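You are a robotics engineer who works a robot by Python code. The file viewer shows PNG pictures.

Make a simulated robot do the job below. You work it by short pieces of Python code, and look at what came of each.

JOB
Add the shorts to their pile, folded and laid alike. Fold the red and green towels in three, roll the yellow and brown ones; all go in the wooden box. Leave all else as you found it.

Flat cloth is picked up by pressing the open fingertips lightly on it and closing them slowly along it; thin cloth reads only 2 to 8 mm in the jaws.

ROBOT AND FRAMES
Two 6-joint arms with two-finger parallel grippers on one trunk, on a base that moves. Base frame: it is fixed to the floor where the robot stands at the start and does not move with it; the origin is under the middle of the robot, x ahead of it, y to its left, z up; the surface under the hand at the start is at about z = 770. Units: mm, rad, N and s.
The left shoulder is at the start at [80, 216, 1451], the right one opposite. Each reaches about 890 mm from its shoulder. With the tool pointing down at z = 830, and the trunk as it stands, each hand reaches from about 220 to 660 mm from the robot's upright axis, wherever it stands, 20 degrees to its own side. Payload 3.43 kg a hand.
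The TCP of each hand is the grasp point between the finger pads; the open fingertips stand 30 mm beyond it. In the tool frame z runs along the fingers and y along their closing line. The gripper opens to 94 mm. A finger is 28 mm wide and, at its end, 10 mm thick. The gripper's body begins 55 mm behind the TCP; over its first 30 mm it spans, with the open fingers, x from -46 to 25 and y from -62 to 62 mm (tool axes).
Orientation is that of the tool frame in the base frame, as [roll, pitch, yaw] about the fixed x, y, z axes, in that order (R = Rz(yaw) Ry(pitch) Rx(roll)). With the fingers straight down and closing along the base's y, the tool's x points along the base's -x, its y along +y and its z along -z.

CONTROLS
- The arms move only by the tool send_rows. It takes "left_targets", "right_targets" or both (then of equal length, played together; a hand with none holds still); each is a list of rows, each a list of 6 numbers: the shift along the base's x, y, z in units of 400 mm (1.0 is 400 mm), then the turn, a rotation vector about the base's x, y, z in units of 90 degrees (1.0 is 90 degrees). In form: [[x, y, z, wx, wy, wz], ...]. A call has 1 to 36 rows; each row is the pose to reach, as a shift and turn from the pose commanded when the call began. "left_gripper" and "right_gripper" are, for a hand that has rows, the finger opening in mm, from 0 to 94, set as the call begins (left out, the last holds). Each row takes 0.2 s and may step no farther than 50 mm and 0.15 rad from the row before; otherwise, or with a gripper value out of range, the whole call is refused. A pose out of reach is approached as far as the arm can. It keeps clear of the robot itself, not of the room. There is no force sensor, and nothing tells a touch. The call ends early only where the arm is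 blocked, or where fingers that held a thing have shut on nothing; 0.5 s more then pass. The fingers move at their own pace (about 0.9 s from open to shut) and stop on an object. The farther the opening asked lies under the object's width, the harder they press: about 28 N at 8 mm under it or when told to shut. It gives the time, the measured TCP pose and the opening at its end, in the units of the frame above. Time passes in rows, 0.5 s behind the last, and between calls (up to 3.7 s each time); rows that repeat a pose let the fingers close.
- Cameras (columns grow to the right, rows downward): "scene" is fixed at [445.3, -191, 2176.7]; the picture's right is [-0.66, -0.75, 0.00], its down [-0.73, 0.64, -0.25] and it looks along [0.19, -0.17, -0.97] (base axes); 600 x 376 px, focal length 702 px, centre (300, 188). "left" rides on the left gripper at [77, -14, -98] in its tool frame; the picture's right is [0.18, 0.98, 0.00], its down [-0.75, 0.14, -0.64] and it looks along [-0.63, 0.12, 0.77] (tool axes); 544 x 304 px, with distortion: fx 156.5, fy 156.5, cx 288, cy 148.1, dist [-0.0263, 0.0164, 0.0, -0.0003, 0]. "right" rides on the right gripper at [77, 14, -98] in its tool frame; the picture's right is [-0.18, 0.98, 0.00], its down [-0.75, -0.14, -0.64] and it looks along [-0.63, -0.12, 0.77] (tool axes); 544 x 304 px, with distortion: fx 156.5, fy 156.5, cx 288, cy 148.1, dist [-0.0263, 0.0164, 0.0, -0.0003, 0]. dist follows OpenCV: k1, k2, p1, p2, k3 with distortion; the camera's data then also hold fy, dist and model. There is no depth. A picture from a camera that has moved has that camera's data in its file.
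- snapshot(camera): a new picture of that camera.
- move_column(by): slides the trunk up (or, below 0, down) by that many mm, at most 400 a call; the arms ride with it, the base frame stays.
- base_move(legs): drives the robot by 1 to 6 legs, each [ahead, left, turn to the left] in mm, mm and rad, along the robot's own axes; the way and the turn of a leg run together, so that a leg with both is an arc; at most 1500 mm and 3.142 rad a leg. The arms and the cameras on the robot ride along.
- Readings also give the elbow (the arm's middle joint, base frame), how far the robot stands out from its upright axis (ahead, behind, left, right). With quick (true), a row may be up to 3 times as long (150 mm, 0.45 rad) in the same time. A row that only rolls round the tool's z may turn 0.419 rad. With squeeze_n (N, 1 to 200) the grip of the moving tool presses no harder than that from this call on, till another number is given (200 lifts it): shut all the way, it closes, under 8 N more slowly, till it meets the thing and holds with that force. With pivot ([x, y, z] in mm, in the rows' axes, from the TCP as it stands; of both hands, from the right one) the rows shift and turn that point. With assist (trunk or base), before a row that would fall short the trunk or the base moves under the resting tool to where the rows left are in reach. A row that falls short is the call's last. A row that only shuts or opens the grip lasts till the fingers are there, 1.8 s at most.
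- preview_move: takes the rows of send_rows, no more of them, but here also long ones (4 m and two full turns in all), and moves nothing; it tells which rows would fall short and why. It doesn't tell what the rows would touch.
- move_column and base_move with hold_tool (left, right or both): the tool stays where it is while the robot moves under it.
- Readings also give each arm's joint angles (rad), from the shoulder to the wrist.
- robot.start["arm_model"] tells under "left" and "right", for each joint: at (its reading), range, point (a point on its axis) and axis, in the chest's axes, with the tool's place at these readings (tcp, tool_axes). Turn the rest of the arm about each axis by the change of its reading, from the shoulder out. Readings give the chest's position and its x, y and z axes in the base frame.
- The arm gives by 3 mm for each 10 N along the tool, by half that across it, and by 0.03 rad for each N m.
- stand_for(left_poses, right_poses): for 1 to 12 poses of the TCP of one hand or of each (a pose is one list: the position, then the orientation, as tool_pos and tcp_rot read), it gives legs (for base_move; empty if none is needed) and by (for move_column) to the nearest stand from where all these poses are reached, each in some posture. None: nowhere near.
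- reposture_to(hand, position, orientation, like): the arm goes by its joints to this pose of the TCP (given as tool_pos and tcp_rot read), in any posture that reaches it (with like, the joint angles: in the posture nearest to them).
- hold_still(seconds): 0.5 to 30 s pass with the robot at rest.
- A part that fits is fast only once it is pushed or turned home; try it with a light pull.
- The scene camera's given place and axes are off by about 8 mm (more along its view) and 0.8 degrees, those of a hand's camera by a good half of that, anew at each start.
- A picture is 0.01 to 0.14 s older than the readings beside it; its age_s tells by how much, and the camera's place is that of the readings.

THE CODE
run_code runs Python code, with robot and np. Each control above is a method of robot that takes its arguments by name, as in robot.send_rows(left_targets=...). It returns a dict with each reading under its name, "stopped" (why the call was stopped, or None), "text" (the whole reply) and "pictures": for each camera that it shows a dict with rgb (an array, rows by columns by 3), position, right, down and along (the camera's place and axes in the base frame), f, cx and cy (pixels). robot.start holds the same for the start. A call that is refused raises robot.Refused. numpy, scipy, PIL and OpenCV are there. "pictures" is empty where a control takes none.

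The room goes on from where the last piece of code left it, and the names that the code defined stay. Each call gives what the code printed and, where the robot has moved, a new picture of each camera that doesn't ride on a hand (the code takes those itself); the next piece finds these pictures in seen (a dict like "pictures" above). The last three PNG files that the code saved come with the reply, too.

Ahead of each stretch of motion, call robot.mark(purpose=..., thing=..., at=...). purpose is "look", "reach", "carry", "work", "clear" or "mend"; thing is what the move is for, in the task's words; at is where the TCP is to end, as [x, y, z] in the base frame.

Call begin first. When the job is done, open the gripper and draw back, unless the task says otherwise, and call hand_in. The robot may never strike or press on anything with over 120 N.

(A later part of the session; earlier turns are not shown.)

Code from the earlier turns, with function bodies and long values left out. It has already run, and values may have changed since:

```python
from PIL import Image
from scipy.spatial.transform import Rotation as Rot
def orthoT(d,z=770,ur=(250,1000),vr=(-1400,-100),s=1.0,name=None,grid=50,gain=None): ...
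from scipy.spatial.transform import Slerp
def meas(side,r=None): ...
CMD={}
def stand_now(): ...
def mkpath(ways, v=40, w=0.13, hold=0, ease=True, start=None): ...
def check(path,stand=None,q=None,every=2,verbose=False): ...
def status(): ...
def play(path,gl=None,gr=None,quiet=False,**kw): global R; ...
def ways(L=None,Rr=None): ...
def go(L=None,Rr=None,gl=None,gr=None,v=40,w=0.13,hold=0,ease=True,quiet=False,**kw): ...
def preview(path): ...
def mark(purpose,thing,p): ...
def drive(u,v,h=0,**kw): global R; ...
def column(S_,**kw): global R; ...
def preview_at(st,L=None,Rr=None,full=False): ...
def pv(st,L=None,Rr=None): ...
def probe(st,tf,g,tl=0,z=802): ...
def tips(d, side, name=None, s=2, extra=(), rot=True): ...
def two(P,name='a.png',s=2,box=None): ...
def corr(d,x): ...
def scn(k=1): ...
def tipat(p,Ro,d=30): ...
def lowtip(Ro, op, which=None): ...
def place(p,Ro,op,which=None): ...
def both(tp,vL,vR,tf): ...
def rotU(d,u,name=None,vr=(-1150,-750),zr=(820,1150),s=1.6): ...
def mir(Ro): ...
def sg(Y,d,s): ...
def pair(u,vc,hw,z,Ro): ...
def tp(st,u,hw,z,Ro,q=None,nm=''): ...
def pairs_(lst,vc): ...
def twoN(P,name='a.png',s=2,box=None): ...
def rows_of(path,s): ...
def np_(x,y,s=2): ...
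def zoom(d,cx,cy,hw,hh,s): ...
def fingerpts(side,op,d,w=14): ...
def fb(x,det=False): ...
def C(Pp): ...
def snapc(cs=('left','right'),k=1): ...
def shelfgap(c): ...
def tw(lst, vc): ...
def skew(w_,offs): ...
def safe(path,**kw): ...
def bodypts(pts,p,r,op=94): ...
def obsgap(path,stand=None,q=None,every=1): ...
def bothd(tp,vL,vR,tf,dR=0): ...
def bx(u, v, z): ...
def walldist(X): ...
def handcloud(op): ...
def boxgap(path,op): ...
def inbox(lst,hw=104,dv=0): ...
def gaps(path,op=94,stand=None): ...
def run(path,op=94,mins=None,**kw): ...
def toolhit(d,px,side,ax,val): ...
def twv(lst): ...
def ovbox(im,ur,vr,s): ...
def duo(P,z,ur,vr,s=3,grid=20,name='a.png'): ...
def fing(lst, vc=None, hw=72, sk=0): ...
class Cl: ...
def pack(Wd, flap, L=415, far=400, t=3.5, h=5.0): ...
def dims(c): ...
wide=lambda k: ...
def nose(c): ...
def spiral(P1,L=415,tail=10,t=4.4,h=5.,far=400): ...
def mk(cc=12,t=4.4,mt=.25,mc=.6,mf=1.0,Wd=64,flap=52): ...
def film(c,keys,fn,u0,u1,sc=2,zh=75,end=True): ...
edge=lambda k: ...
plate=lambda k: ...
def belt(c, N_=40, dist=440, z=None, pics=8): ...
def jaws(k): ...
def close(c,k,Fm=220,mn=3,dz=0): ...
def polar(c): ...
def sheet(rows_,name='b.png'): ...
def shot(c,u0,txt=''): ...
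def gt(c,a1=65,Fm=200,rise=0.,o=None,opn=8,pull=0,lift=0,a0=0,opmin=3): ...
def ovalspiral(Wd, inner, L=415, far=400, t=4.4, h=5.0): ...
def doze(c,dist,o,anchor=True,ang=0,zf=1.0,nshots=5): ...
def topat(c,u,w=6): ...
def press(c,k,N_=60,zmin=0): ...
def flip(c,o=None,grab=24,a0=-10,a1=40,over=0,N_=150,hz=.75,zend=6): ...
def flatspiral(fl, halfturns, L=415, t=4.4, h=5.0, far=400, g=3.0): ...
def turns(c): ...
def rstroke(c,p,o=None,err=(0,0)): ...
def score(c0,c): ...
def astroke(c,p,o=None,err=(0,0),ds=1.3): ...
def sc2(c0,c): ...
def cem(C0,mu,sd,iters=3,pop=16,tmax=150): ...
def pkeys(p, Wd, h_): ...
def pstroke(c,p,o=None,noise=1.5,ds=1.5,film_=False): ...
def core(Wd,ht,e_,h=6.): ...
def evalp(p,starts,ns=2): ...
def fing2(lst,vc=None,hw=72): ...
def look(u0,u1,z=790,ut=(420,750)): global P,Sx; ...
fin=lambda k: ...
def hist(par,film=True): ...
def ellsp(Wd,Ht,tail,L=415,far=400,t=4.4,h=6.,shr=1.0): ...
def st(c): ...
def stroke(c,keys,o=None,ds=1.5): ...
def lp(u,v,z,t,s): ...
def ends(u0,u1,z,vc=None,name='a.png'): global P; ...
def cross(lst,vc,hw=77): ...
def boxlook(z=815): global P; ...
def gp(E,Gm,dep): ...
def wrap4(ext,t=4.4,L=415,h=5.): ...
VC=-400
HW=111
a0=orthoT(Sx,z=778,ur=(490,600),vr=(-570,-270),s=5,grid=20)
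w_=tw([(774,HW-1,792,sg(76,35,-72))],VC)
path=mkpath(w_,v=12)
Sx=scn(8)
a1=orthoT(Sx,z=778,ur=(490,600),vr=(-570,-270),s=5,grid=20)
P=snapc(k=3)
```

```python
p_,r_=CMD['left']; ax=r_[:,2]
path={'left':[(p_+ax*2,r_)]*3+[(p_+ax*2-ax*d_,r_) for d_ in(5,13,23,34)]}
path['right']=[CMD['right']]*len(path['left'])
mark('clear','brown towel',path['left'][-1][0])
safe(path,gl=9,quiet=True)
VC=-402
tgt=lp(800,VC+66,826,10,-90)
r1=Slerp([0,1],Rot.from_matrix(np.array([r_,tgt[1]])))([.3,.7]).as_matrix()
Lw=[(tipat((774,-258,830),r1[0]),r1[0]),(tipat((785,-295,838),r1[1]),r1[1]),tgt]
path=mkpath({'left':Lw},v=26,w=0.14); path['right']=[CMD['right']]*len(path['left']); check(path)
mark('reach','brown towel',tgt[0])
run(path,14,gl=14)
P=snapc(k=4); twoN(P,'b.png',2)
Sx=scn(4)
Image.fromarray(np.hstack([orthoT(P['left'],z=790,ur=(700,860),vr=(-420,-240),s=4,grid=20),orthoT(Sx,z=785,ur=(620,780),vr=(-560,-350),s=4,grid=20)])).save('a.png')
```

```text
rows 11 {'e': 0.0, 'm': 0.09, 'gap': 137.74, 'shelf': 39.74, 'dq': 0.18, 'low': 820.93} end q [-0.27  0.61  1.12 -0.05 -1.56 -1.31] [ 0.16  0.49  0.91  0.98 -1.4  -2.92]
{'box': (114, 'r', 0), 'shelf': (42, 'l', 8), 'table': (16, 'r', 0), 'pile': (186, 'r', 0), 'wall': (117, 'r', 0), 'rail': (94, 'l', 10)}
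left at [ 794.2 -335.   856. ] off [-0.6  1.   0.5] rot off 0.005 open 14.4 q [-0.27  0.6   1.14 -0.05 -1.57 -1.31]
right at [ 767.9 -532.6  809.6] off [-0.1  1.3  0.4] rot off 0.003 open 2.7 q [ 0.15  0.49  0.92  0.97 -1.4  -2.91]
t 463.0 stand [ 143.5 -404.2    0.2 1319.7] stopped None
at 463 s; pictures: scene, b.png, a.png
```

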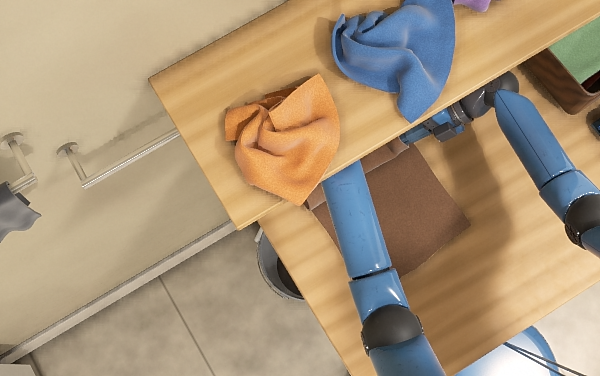

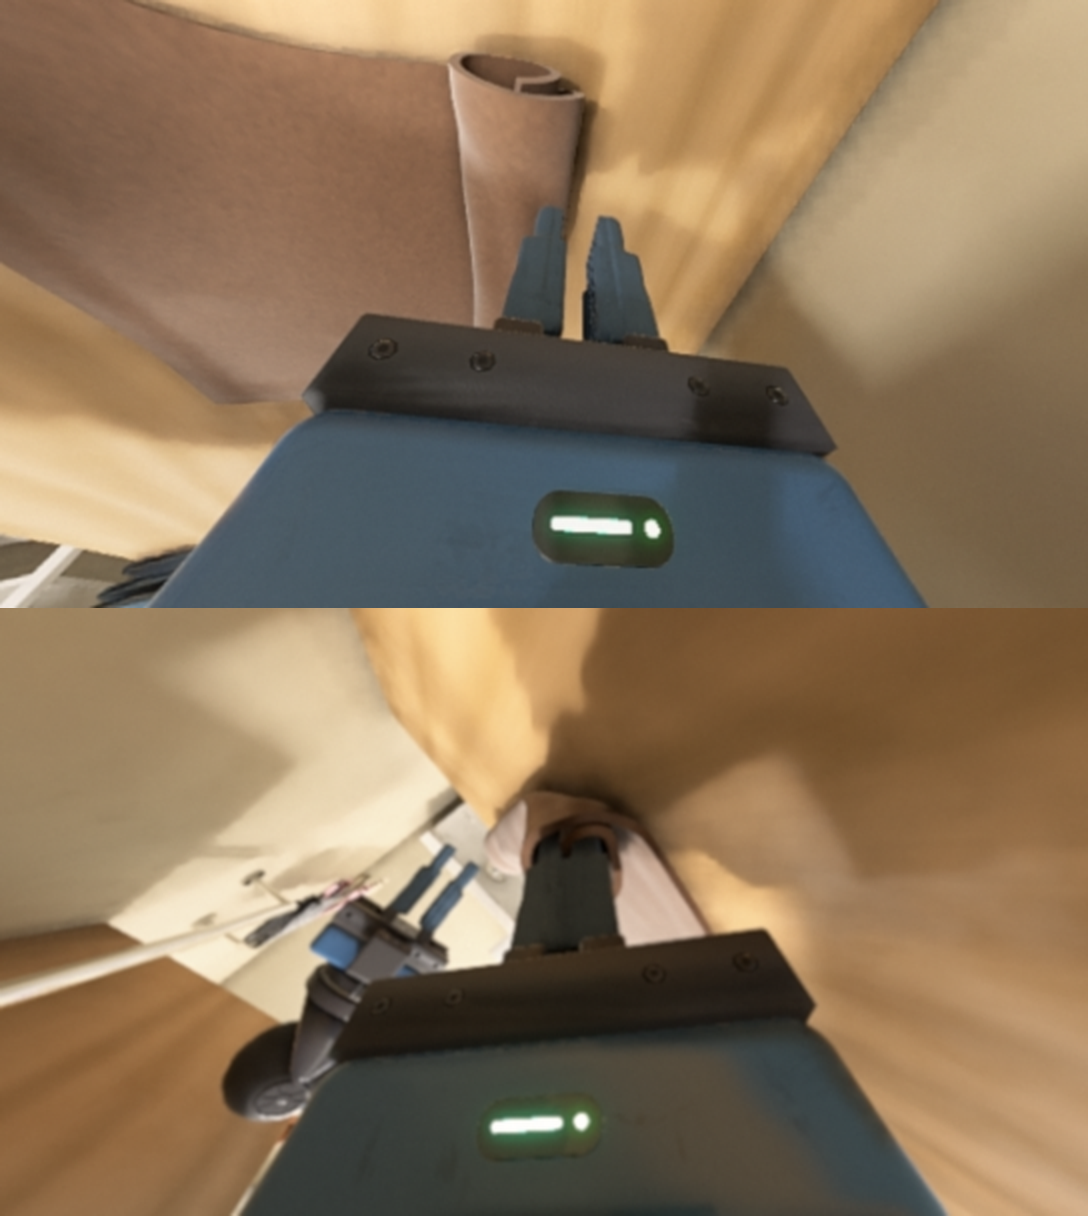

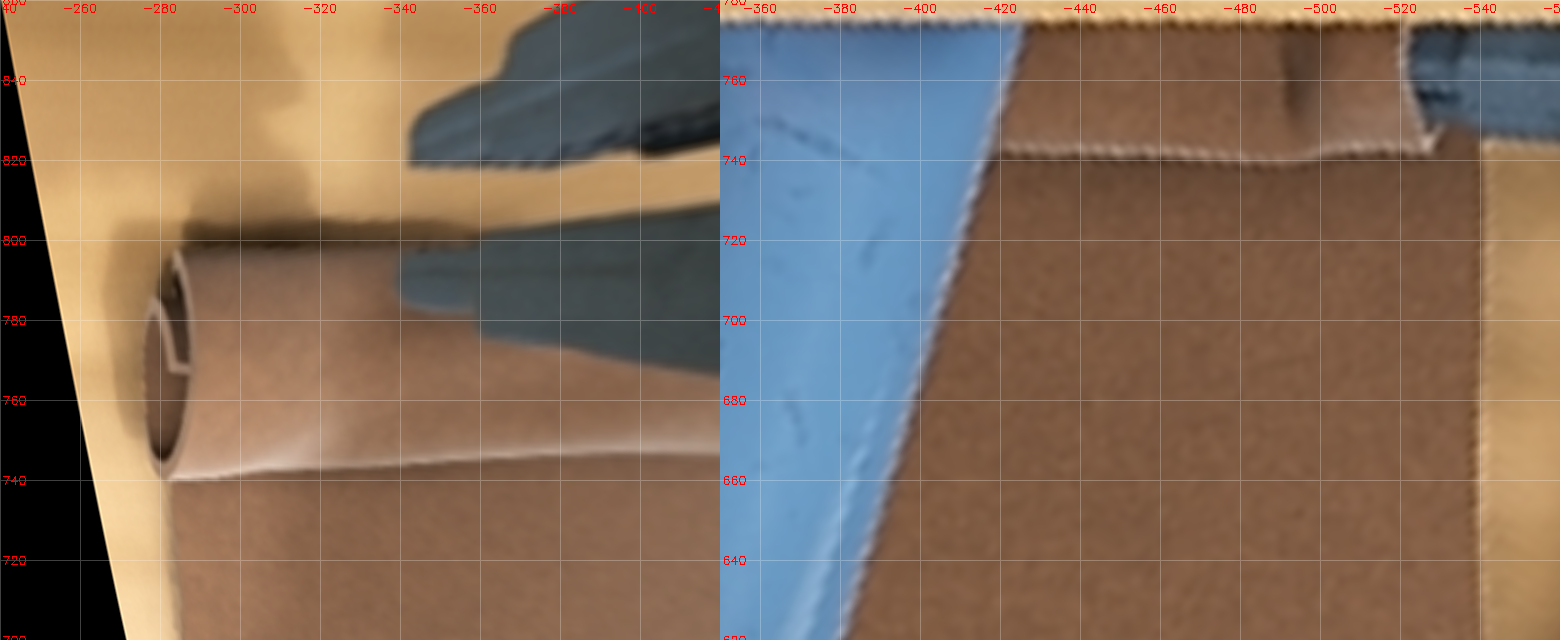

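```python
VC=-408
Lw=[lp(799,VC+66,793,7,-90)]
path=mkpath({'left':Lw},v=12); path['right']=[CMD['right']]*len(path['left']); check(path)
mark('reach','brown towel',Lw[-1][0])
run(path,14)
p_,r_=CMD['right']; ax=r_[:,2]
path={'right':[(p_,r_)]*3+[(p_-ax*d_,r_) for d_ in(4,11,21,32)]}
path['left']=[CMD['left']]*len(path['right'])
mark('clear','brown towel',path['right'][-1][0])
safe(path,gr=9,quiet=True)
P=snapc(k=4); twoN(P,'b.png',2)
Sx=scn(4)
Image.fromarray(np.hstack([orthoT(P['left'],z=790,ur=(700,860),vr=(-420,-240),s=4,grid=20),orthoT(Sx,z=785,ur=(620,780),vr=(-570,-360),s=4,grid=20)])).save('a.png')
```

```text
rows 5 {'e': 0.0, 'm': 0.09, 'gap': 127.9, 'shelf': 47.24, 'dq': 0.05, 'low': 820.93} end q [-0.28  0.66  0.94 -0.03 -1.48 -1.3 ] [ 0.16  0.49  0.91  0.98 -1.4  -2.92]
{'box': (114, 'r', 0), 'shelf': (49, 'l', 0), 'table': (16, 'r', 0), 'pile': (186, 'r', 0), 'wall': (117, 'r', 0), 'rail': (94, 'l', 1)}
left at [ 795.1 -341.   822.9] off [-0.3  1.   0.1] rot off 0.006 open 14.4 q [-0.28  0.65  0.95 -0.04 -1.48 -1.3 ]
right at [ 767.9 -532.7  809.6] off [-0.1  1.2  0.4] rot off 0.003 open 2.7 q [ 0.15  0.49  0.92  0.97 -1.4  -2.91]
t 464.5 stand [ 143.6 -404.2    0.2 1319.7] stopped None
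at 467 s; pictures: scene, b.png, a.png
```

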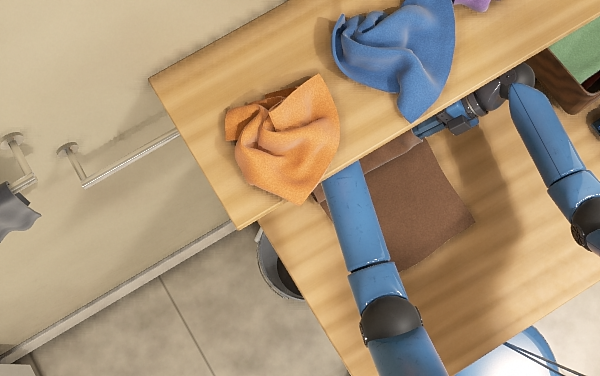

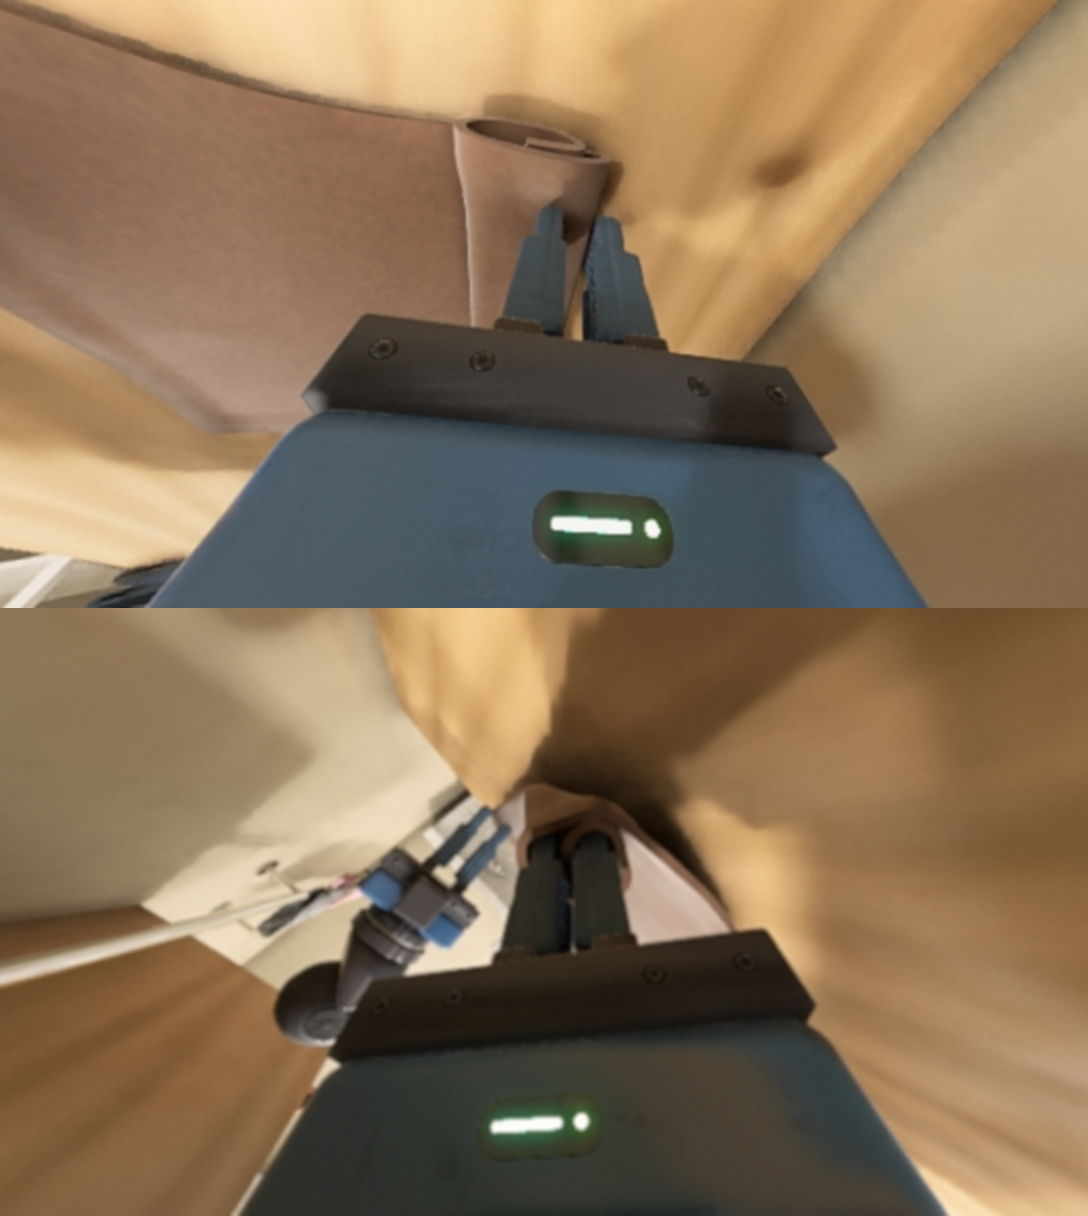

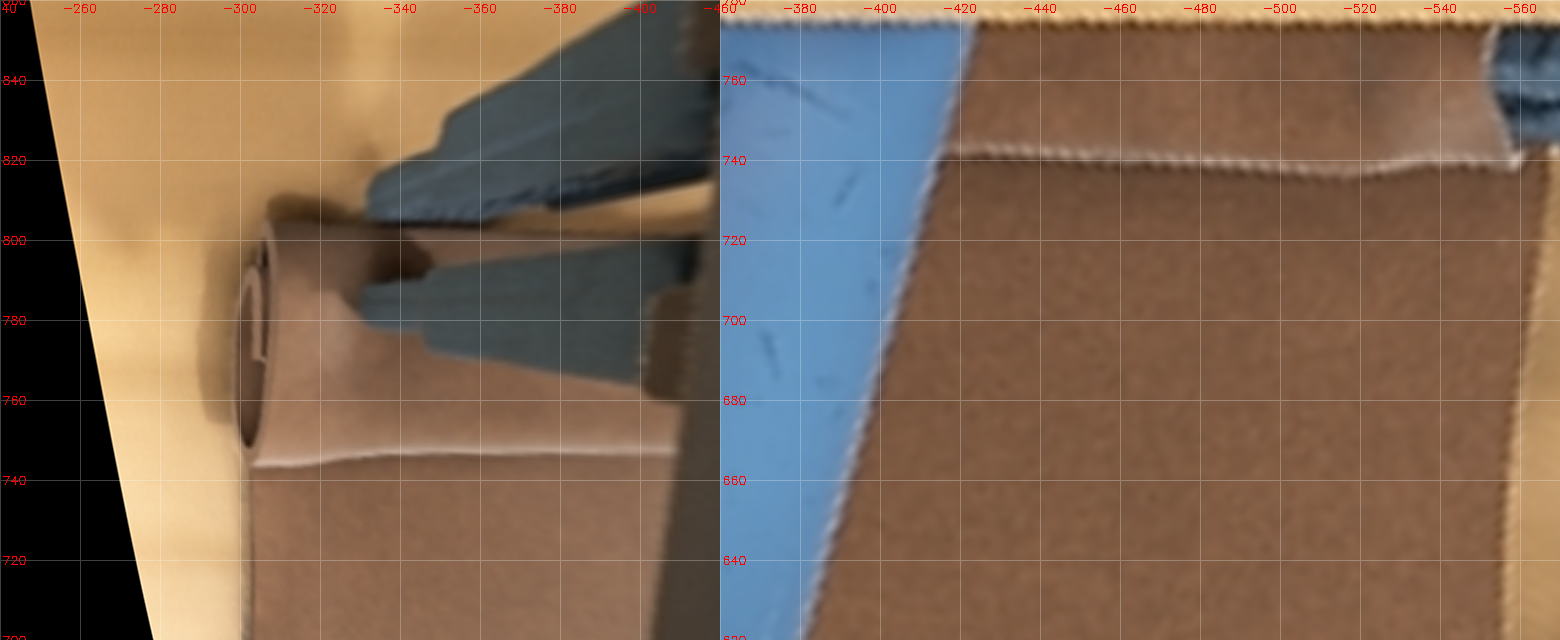

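```python
p_,r_=CMD['right']; ax=r_[:,2]
Lp=lp(798,VC+66,786,7,-90)
path={'right':[(p_+[0,0,-3],r_),(p_+[0,0,-7],r_),(p_+[0,0,-10],r_),(p_+[0,0,-10],r_),(p_+[0,0,-10],r_)]+[(p_+[0,0,-10]-ax*d_,r_) for d_ in(4,11,20,30)]}
path['left']=[lp(798.5,VC+66,789,7,-90)]+[Lp]*(len(path['right'])-1)
mark('mend','brown towel',path['right'][-1][0])
safe(path,gr=5.5)
P=snapc(k=4); twoN(P,'b.png',2)
Sx=scn(4)
Image.fromarray(np.hstack([orthoT(P['left'],z=790,ur=(700,860),vr=(-420,-240),s=4,grid=20),orthoT(Sx,z=785,ur=(620,780),vr=(-610,-400),s=4,grid=20)])).save('a.png')
```

```text
left at [ 794.4 -340.5  816. ] off [0.  1.5 0.2] rot off 0.006 open 14.2 q [-0.28  0.65  0.93 -0.04 -1.46 -1.3 ]
right at [ 755.7 -582.1  834.9] off [-0.   1.1  0.1] rot off 0.003 open 5.1 q [ 0.25  0.46  1.04  0.96 -1.54 -2.88]
t 469.3 stand [ 143.4 -404.5    0.2 1319.7] stopped None
at 469 s; pictures: scene, b.png, a.png
```

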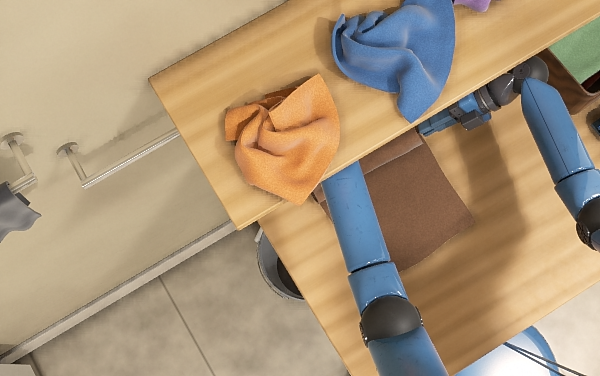

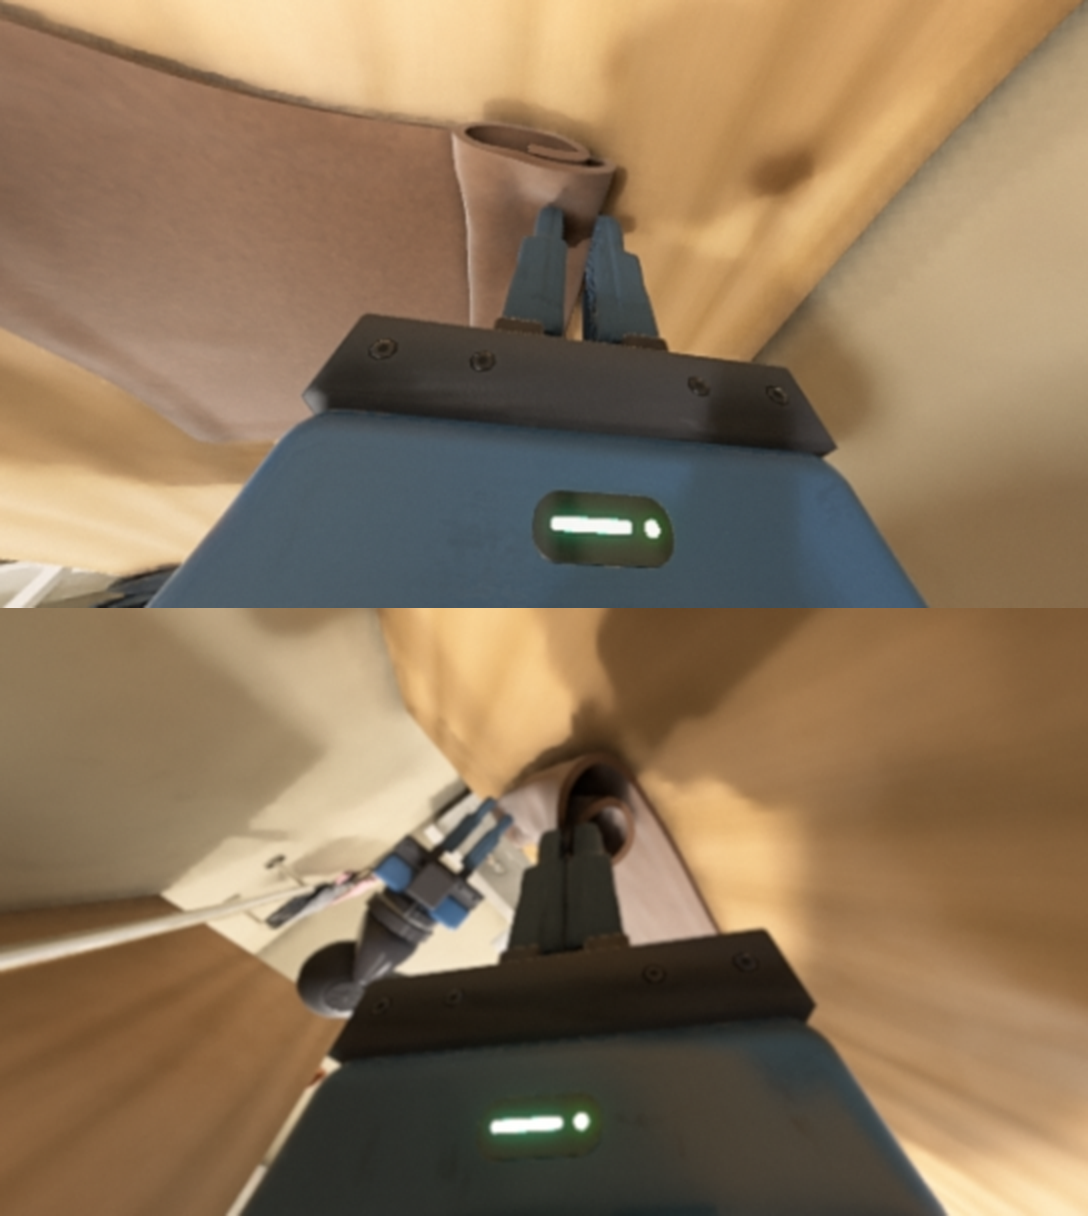

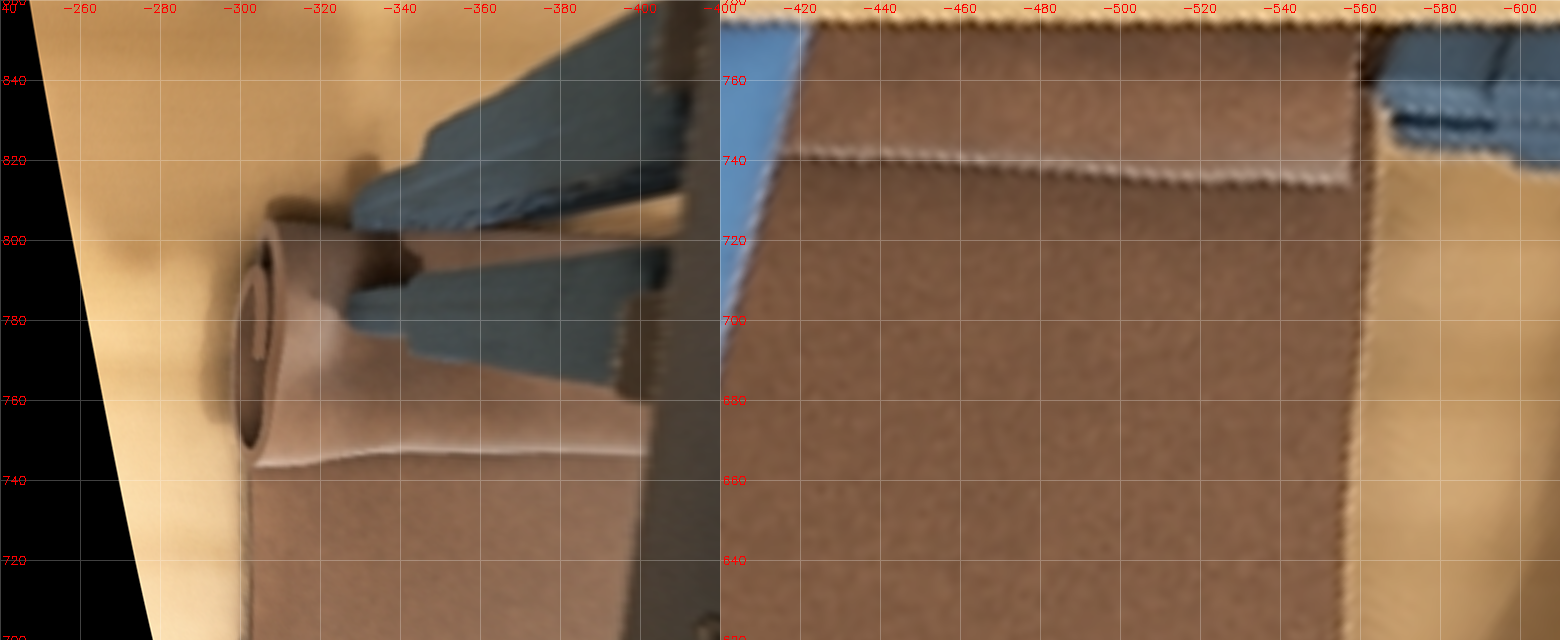

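```python
VC=-430
p_,r_=CMD['right']
tgt=lp(806,VC-66,820,10,90)
r1=Slerp([0,1],Rot.from_matrix(np.array([r_,tgt[1]])))([.3,.7]).as_matrix()
Rw=[(tipat((772,-562,832),r1[0]),r1[0]),(tipat((790,-530,836),r1[1]),r1[1]),tgt]
path=mkpath({'right':Rw},v=26,w=0.14); path['left']=[CMD['left']]*len(path['right']); check(path)
mark('reach','brown towel',tgt[0])
run(path,14,gr=14)
def ends2(u0,u1,z,ut=(480,780)):
    global P,Sx
    P=snapc(k=4); Sx=scn(3)
    a_=orthoT(P['left'],z=z,ur=(u0,u1),vr=(VC,VC+160),s=5,grid=20);b_=orthoT(P['right'],z=z,ur=(u0,u1),vr=(VC-160,VC),s=5,grid=20)
    Image.fromarray(np.hstack([a_,b_])).save('a.png'); two(P,'b.png',3,box=(100,120,460,304))
    orthoT(Sx,z=775,ur=ut,vr=(VC-190,VC+190),s=2,grid=25,name='c.png')
ends2(700,840,790)
```

```text
rows 11 {'e': 0.0, 'm': 0.22, 'gap': 66.97, 'shelf': 43.78, 'dq': 0.17, 'low': 853.8} end q [-0.28  0.66  0.92 -0.03 -1.46 -1.3 ] [-0.22  0.6   1.11 -0.04 -1.55 -1.35]
{'box': (94, 'r', 0), 'shelf': (46, 'r', 8), 'table': (50, 'r', 0), 'pile': (167, 'r', 0), 'wall': (116, 'r', 10), 'rail': (90, 'r', 10)}
left at [ 794.4 -340.5  816. ] off [0.  1.5 0.2] rot off 0.006 open 14.2 q [-0.28  0.65  0.93 -0.04 -1.46 -1.3 ]
right at [ 800.6 -494.4  850.2] off [-0.2  1.6  0.7] rot off 0.005 open 14.1 q [-0.22  0.6   1.12 -0.04 -1.55 -1.34]
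t 471.9 stand [ 143.4 -404.2    0.2 1319.7] stopped None
at 472 s; pictures: scene, a.png, b.png, c.png
```

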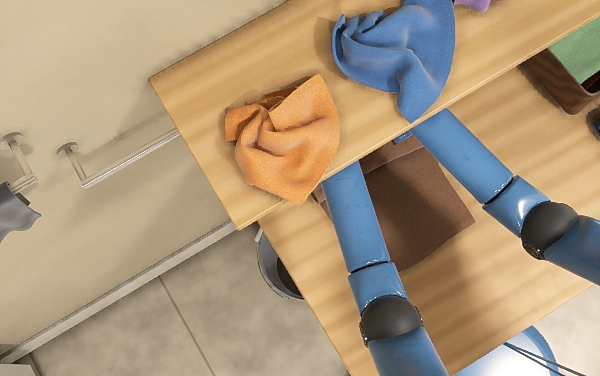

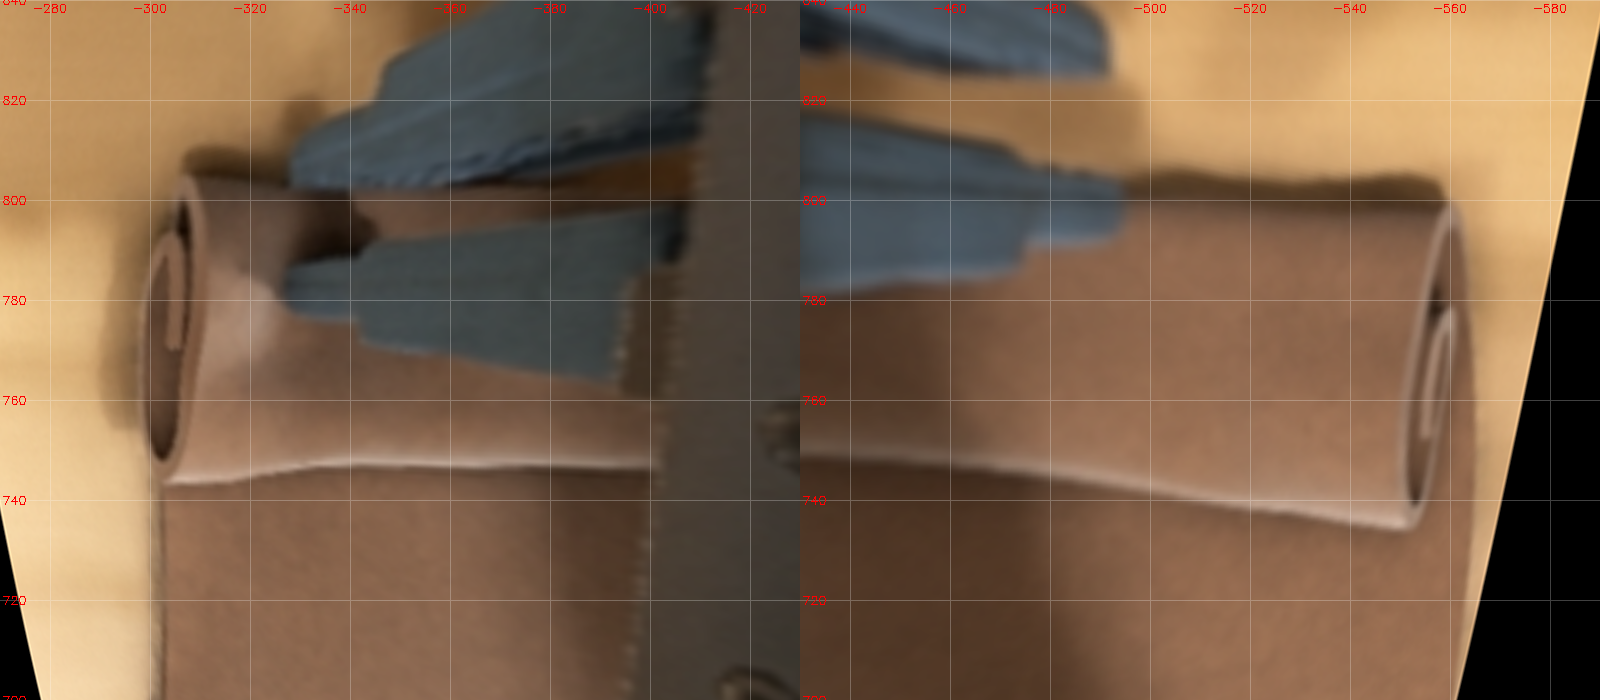

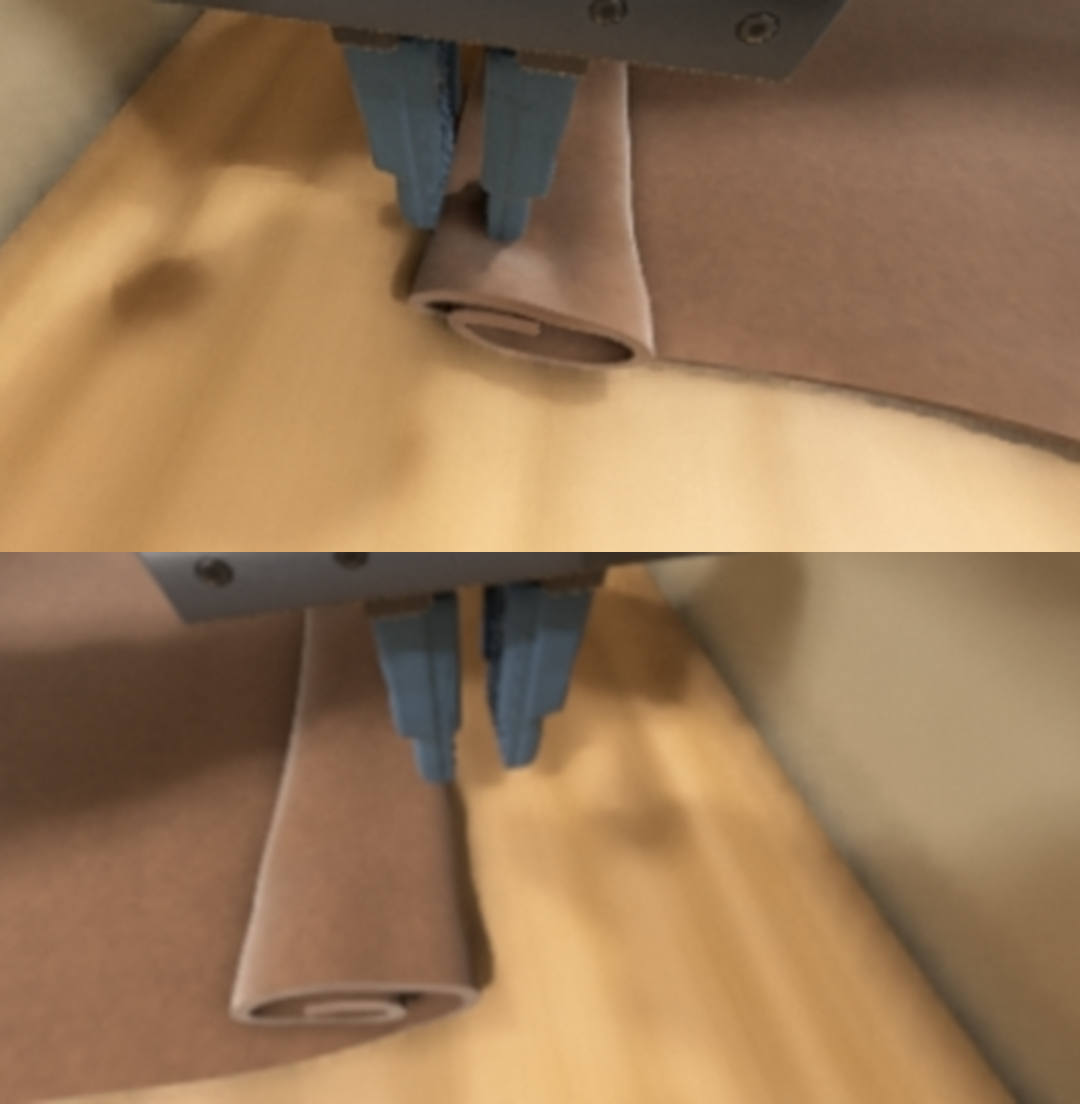

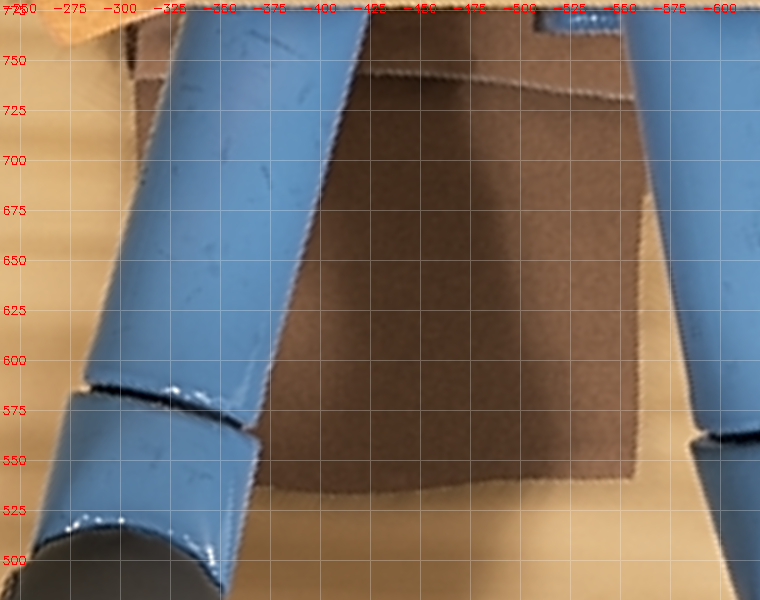

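```python
def cr(lst,hw=66,e=17):
    # rows: (near edge u, near edge z, tilt, skew); cross orientation, jaws 14 open
    L=[];Rr=[]
    for u,z,t,sk in lst:
        c_,s_=np.cos(np.radians(t)),np.sin(np.radians(t))
        L.append(lp(u+sk/2+e*c_,VC+hw,z+e*s_,t,-90));Rr.append(lp(u-sk/2+e*c_,VC-hw,z+e*s_,t,90))
    return ways(L,Rr)
Lw=[lp(799,-342,788,7,-90),lp(802,-346,806,8,-90),lp(823,VC+66,800,9,-90)]
Rw=[lp(823,VC-66,800,9,90),lp(823,VC-66,778,8,90),lp(822,VC-66,775.5,8,90)]
w2=cr([(807,773,8,2),(798,773,7,2),(783,785,5,2),(766,793,3,2),(748,796.5,1,2)])
path=mkpath({'left':Lw+w2['left'],'right':Rw+w2['right']},v=11); check(path)
mark('work','brown towel',w2['left'][-1][0])
run(path,14)
ends2(660,800,795)
```

```text
rows 17 {'e': 0.0, 'm': 0.36, 'gap': 41.94, 'shelf': 51.42, 'dq': 0.08, 'low': 877.12} end q [-0.32  0.65  0.97 -0.01 -1.6  -1.26] [-0.22  0.58  1.08 -0.   -1.65 -1.34]
{'box': (238, 'r', 4), 'shelf': (54, 'r', 0), 'table': (81, 'r', 9), 'pile': (316, 'r', 16), 'wall': (94, 'l', 9), 'rail': (79, 'r', 2)}
left at [ 765.3 -362.8  826.5] off [-0.2  1.2 -0.3] rot off 0.002 open 14.4 q [-0.32  0.64  0.98 -0.   -1.61 -1.26]
right at [ 763.7 -493.7  827.6] off [0.2 2.3 0.8] rot off 0.005 open 14.1 q [-0.23  0.58  1.09 -0.   -1.65 -1.34]
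t 476.4 stand [ 143.7 -404.1    0.2 1319.7] stopped None
at 476 s; pictures: scene, a.png, b.png, c.png
```

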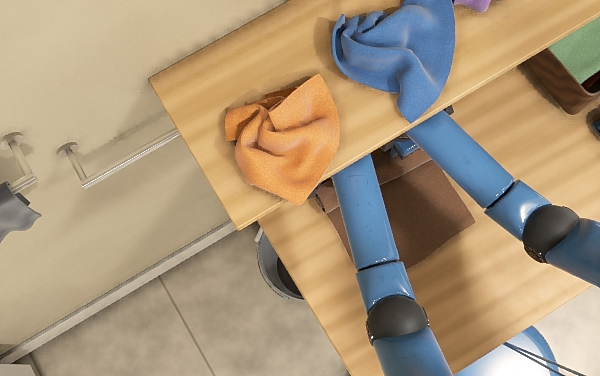

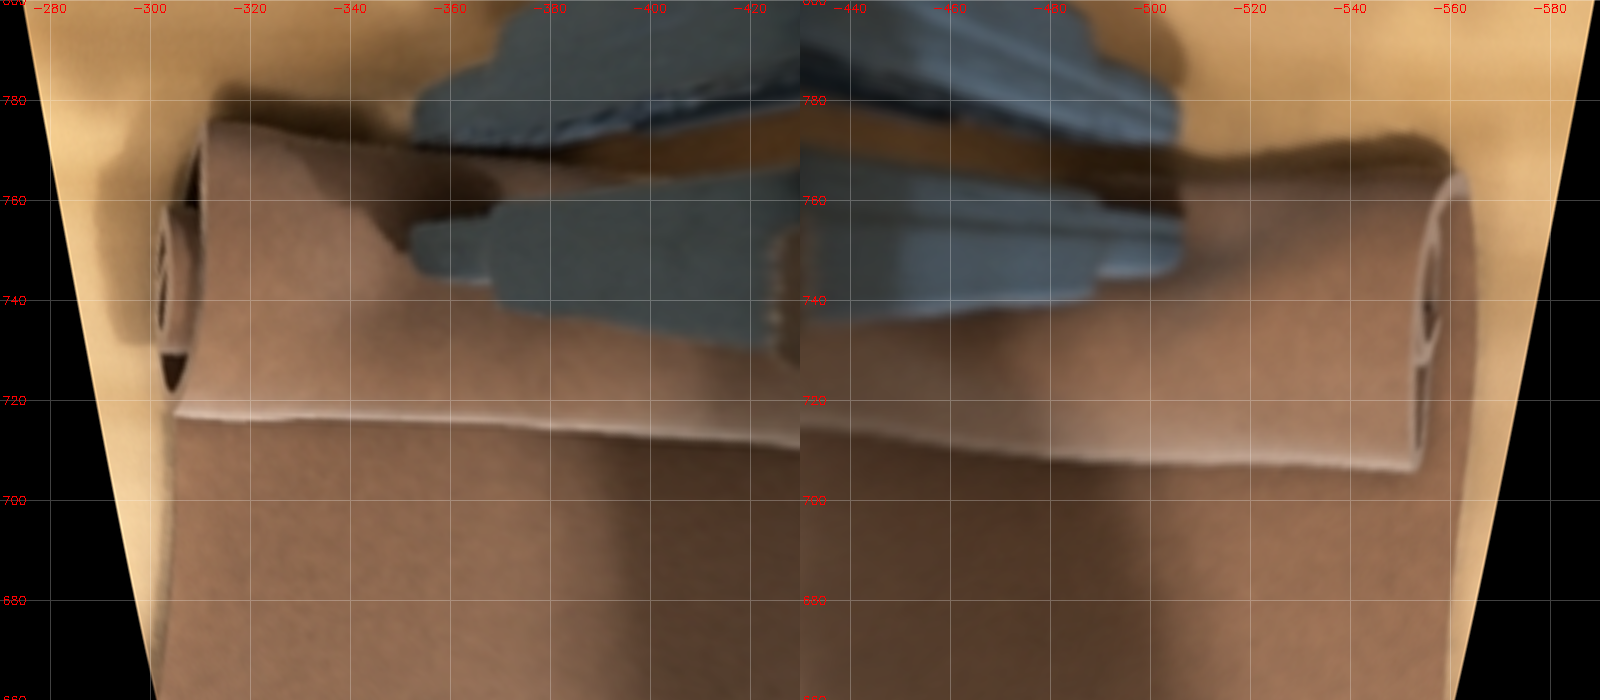

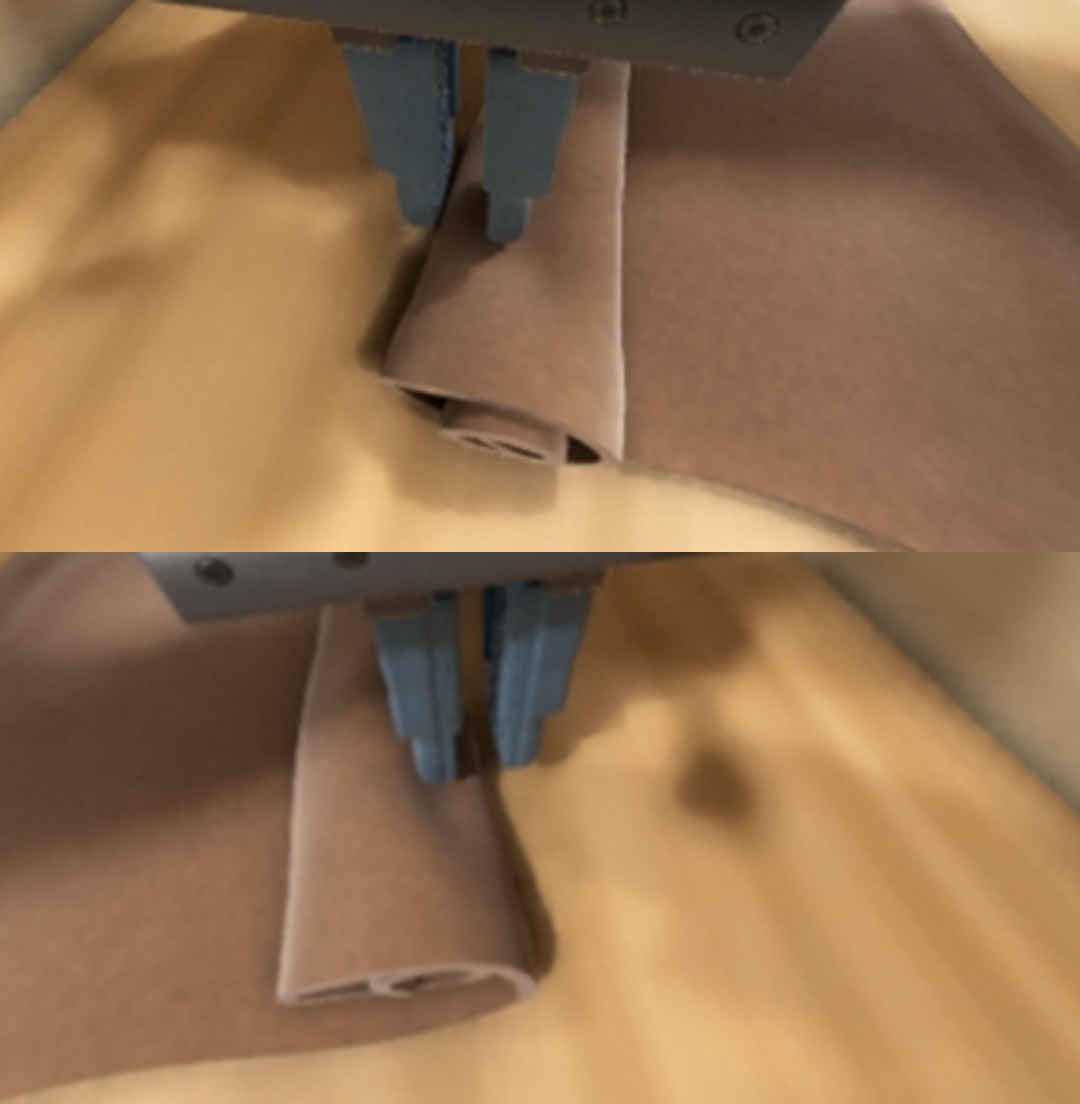

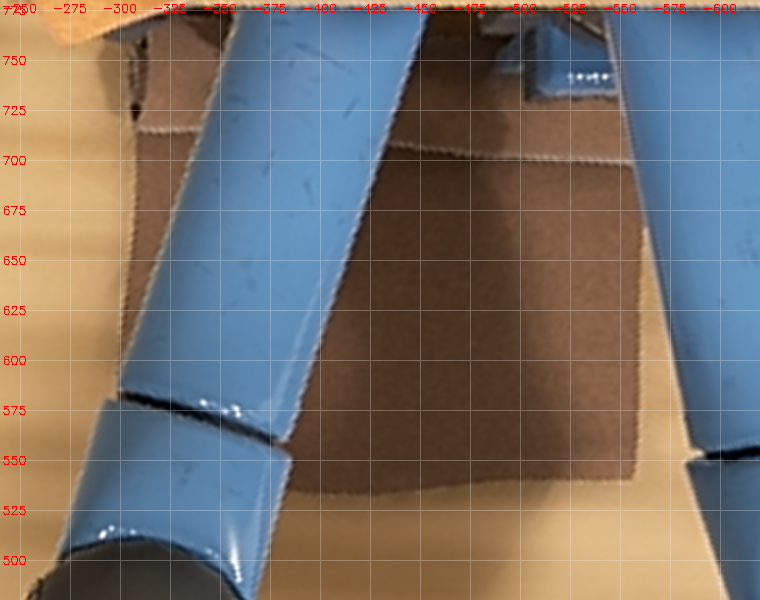

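```python
w_=cr([(728,796.5,0,0),(706,797,0,-3),(688,797,0,-5)])
path=mkpath(w_,v=11); check(path)
mark('work','brown towel',w_['left'][-1][0])
run(path,14)
ends2(630,770,795)
```

```text
rows 8 {'e': 0.0, 'm': 0.23, 'gap': 41.93, 'shelf': 63.91, 'dq': 0.05, 'low': 899.53} end q [-0.35  0.45  1.3   0.   -1.75 -1.22] [-0.25  0.42  1.36  0.   -1.78 -1.32]
{'box': (244, 'r', 0), 'shelf': (70, 'l', 0), 'table': (111, 'r', 0), 'pile': (296, 'r', 7), 'wall': (146, 'l', 0), 'rail': (104, 'l', 0)}
left at [ 702.2 -362.9  827.1] off [-0.3  1.1  0.1] rot off 0.003 open 14.4 q [-0.35  0.45  1.31 -0.   -1.76 -1.22]
right at [ 707.2 -494.5  827.2] off [-0.3  1.5  0.2] rot off 0.005 open 14.1 q [-0.25  0.42  1.36  0.   -1.78 -1.32]
t 478.3 stand [ 143.3 -404.2    0.2 1319.7] stopped None
at 478 s; pictures: scene, a.png, b.png, c.png
```

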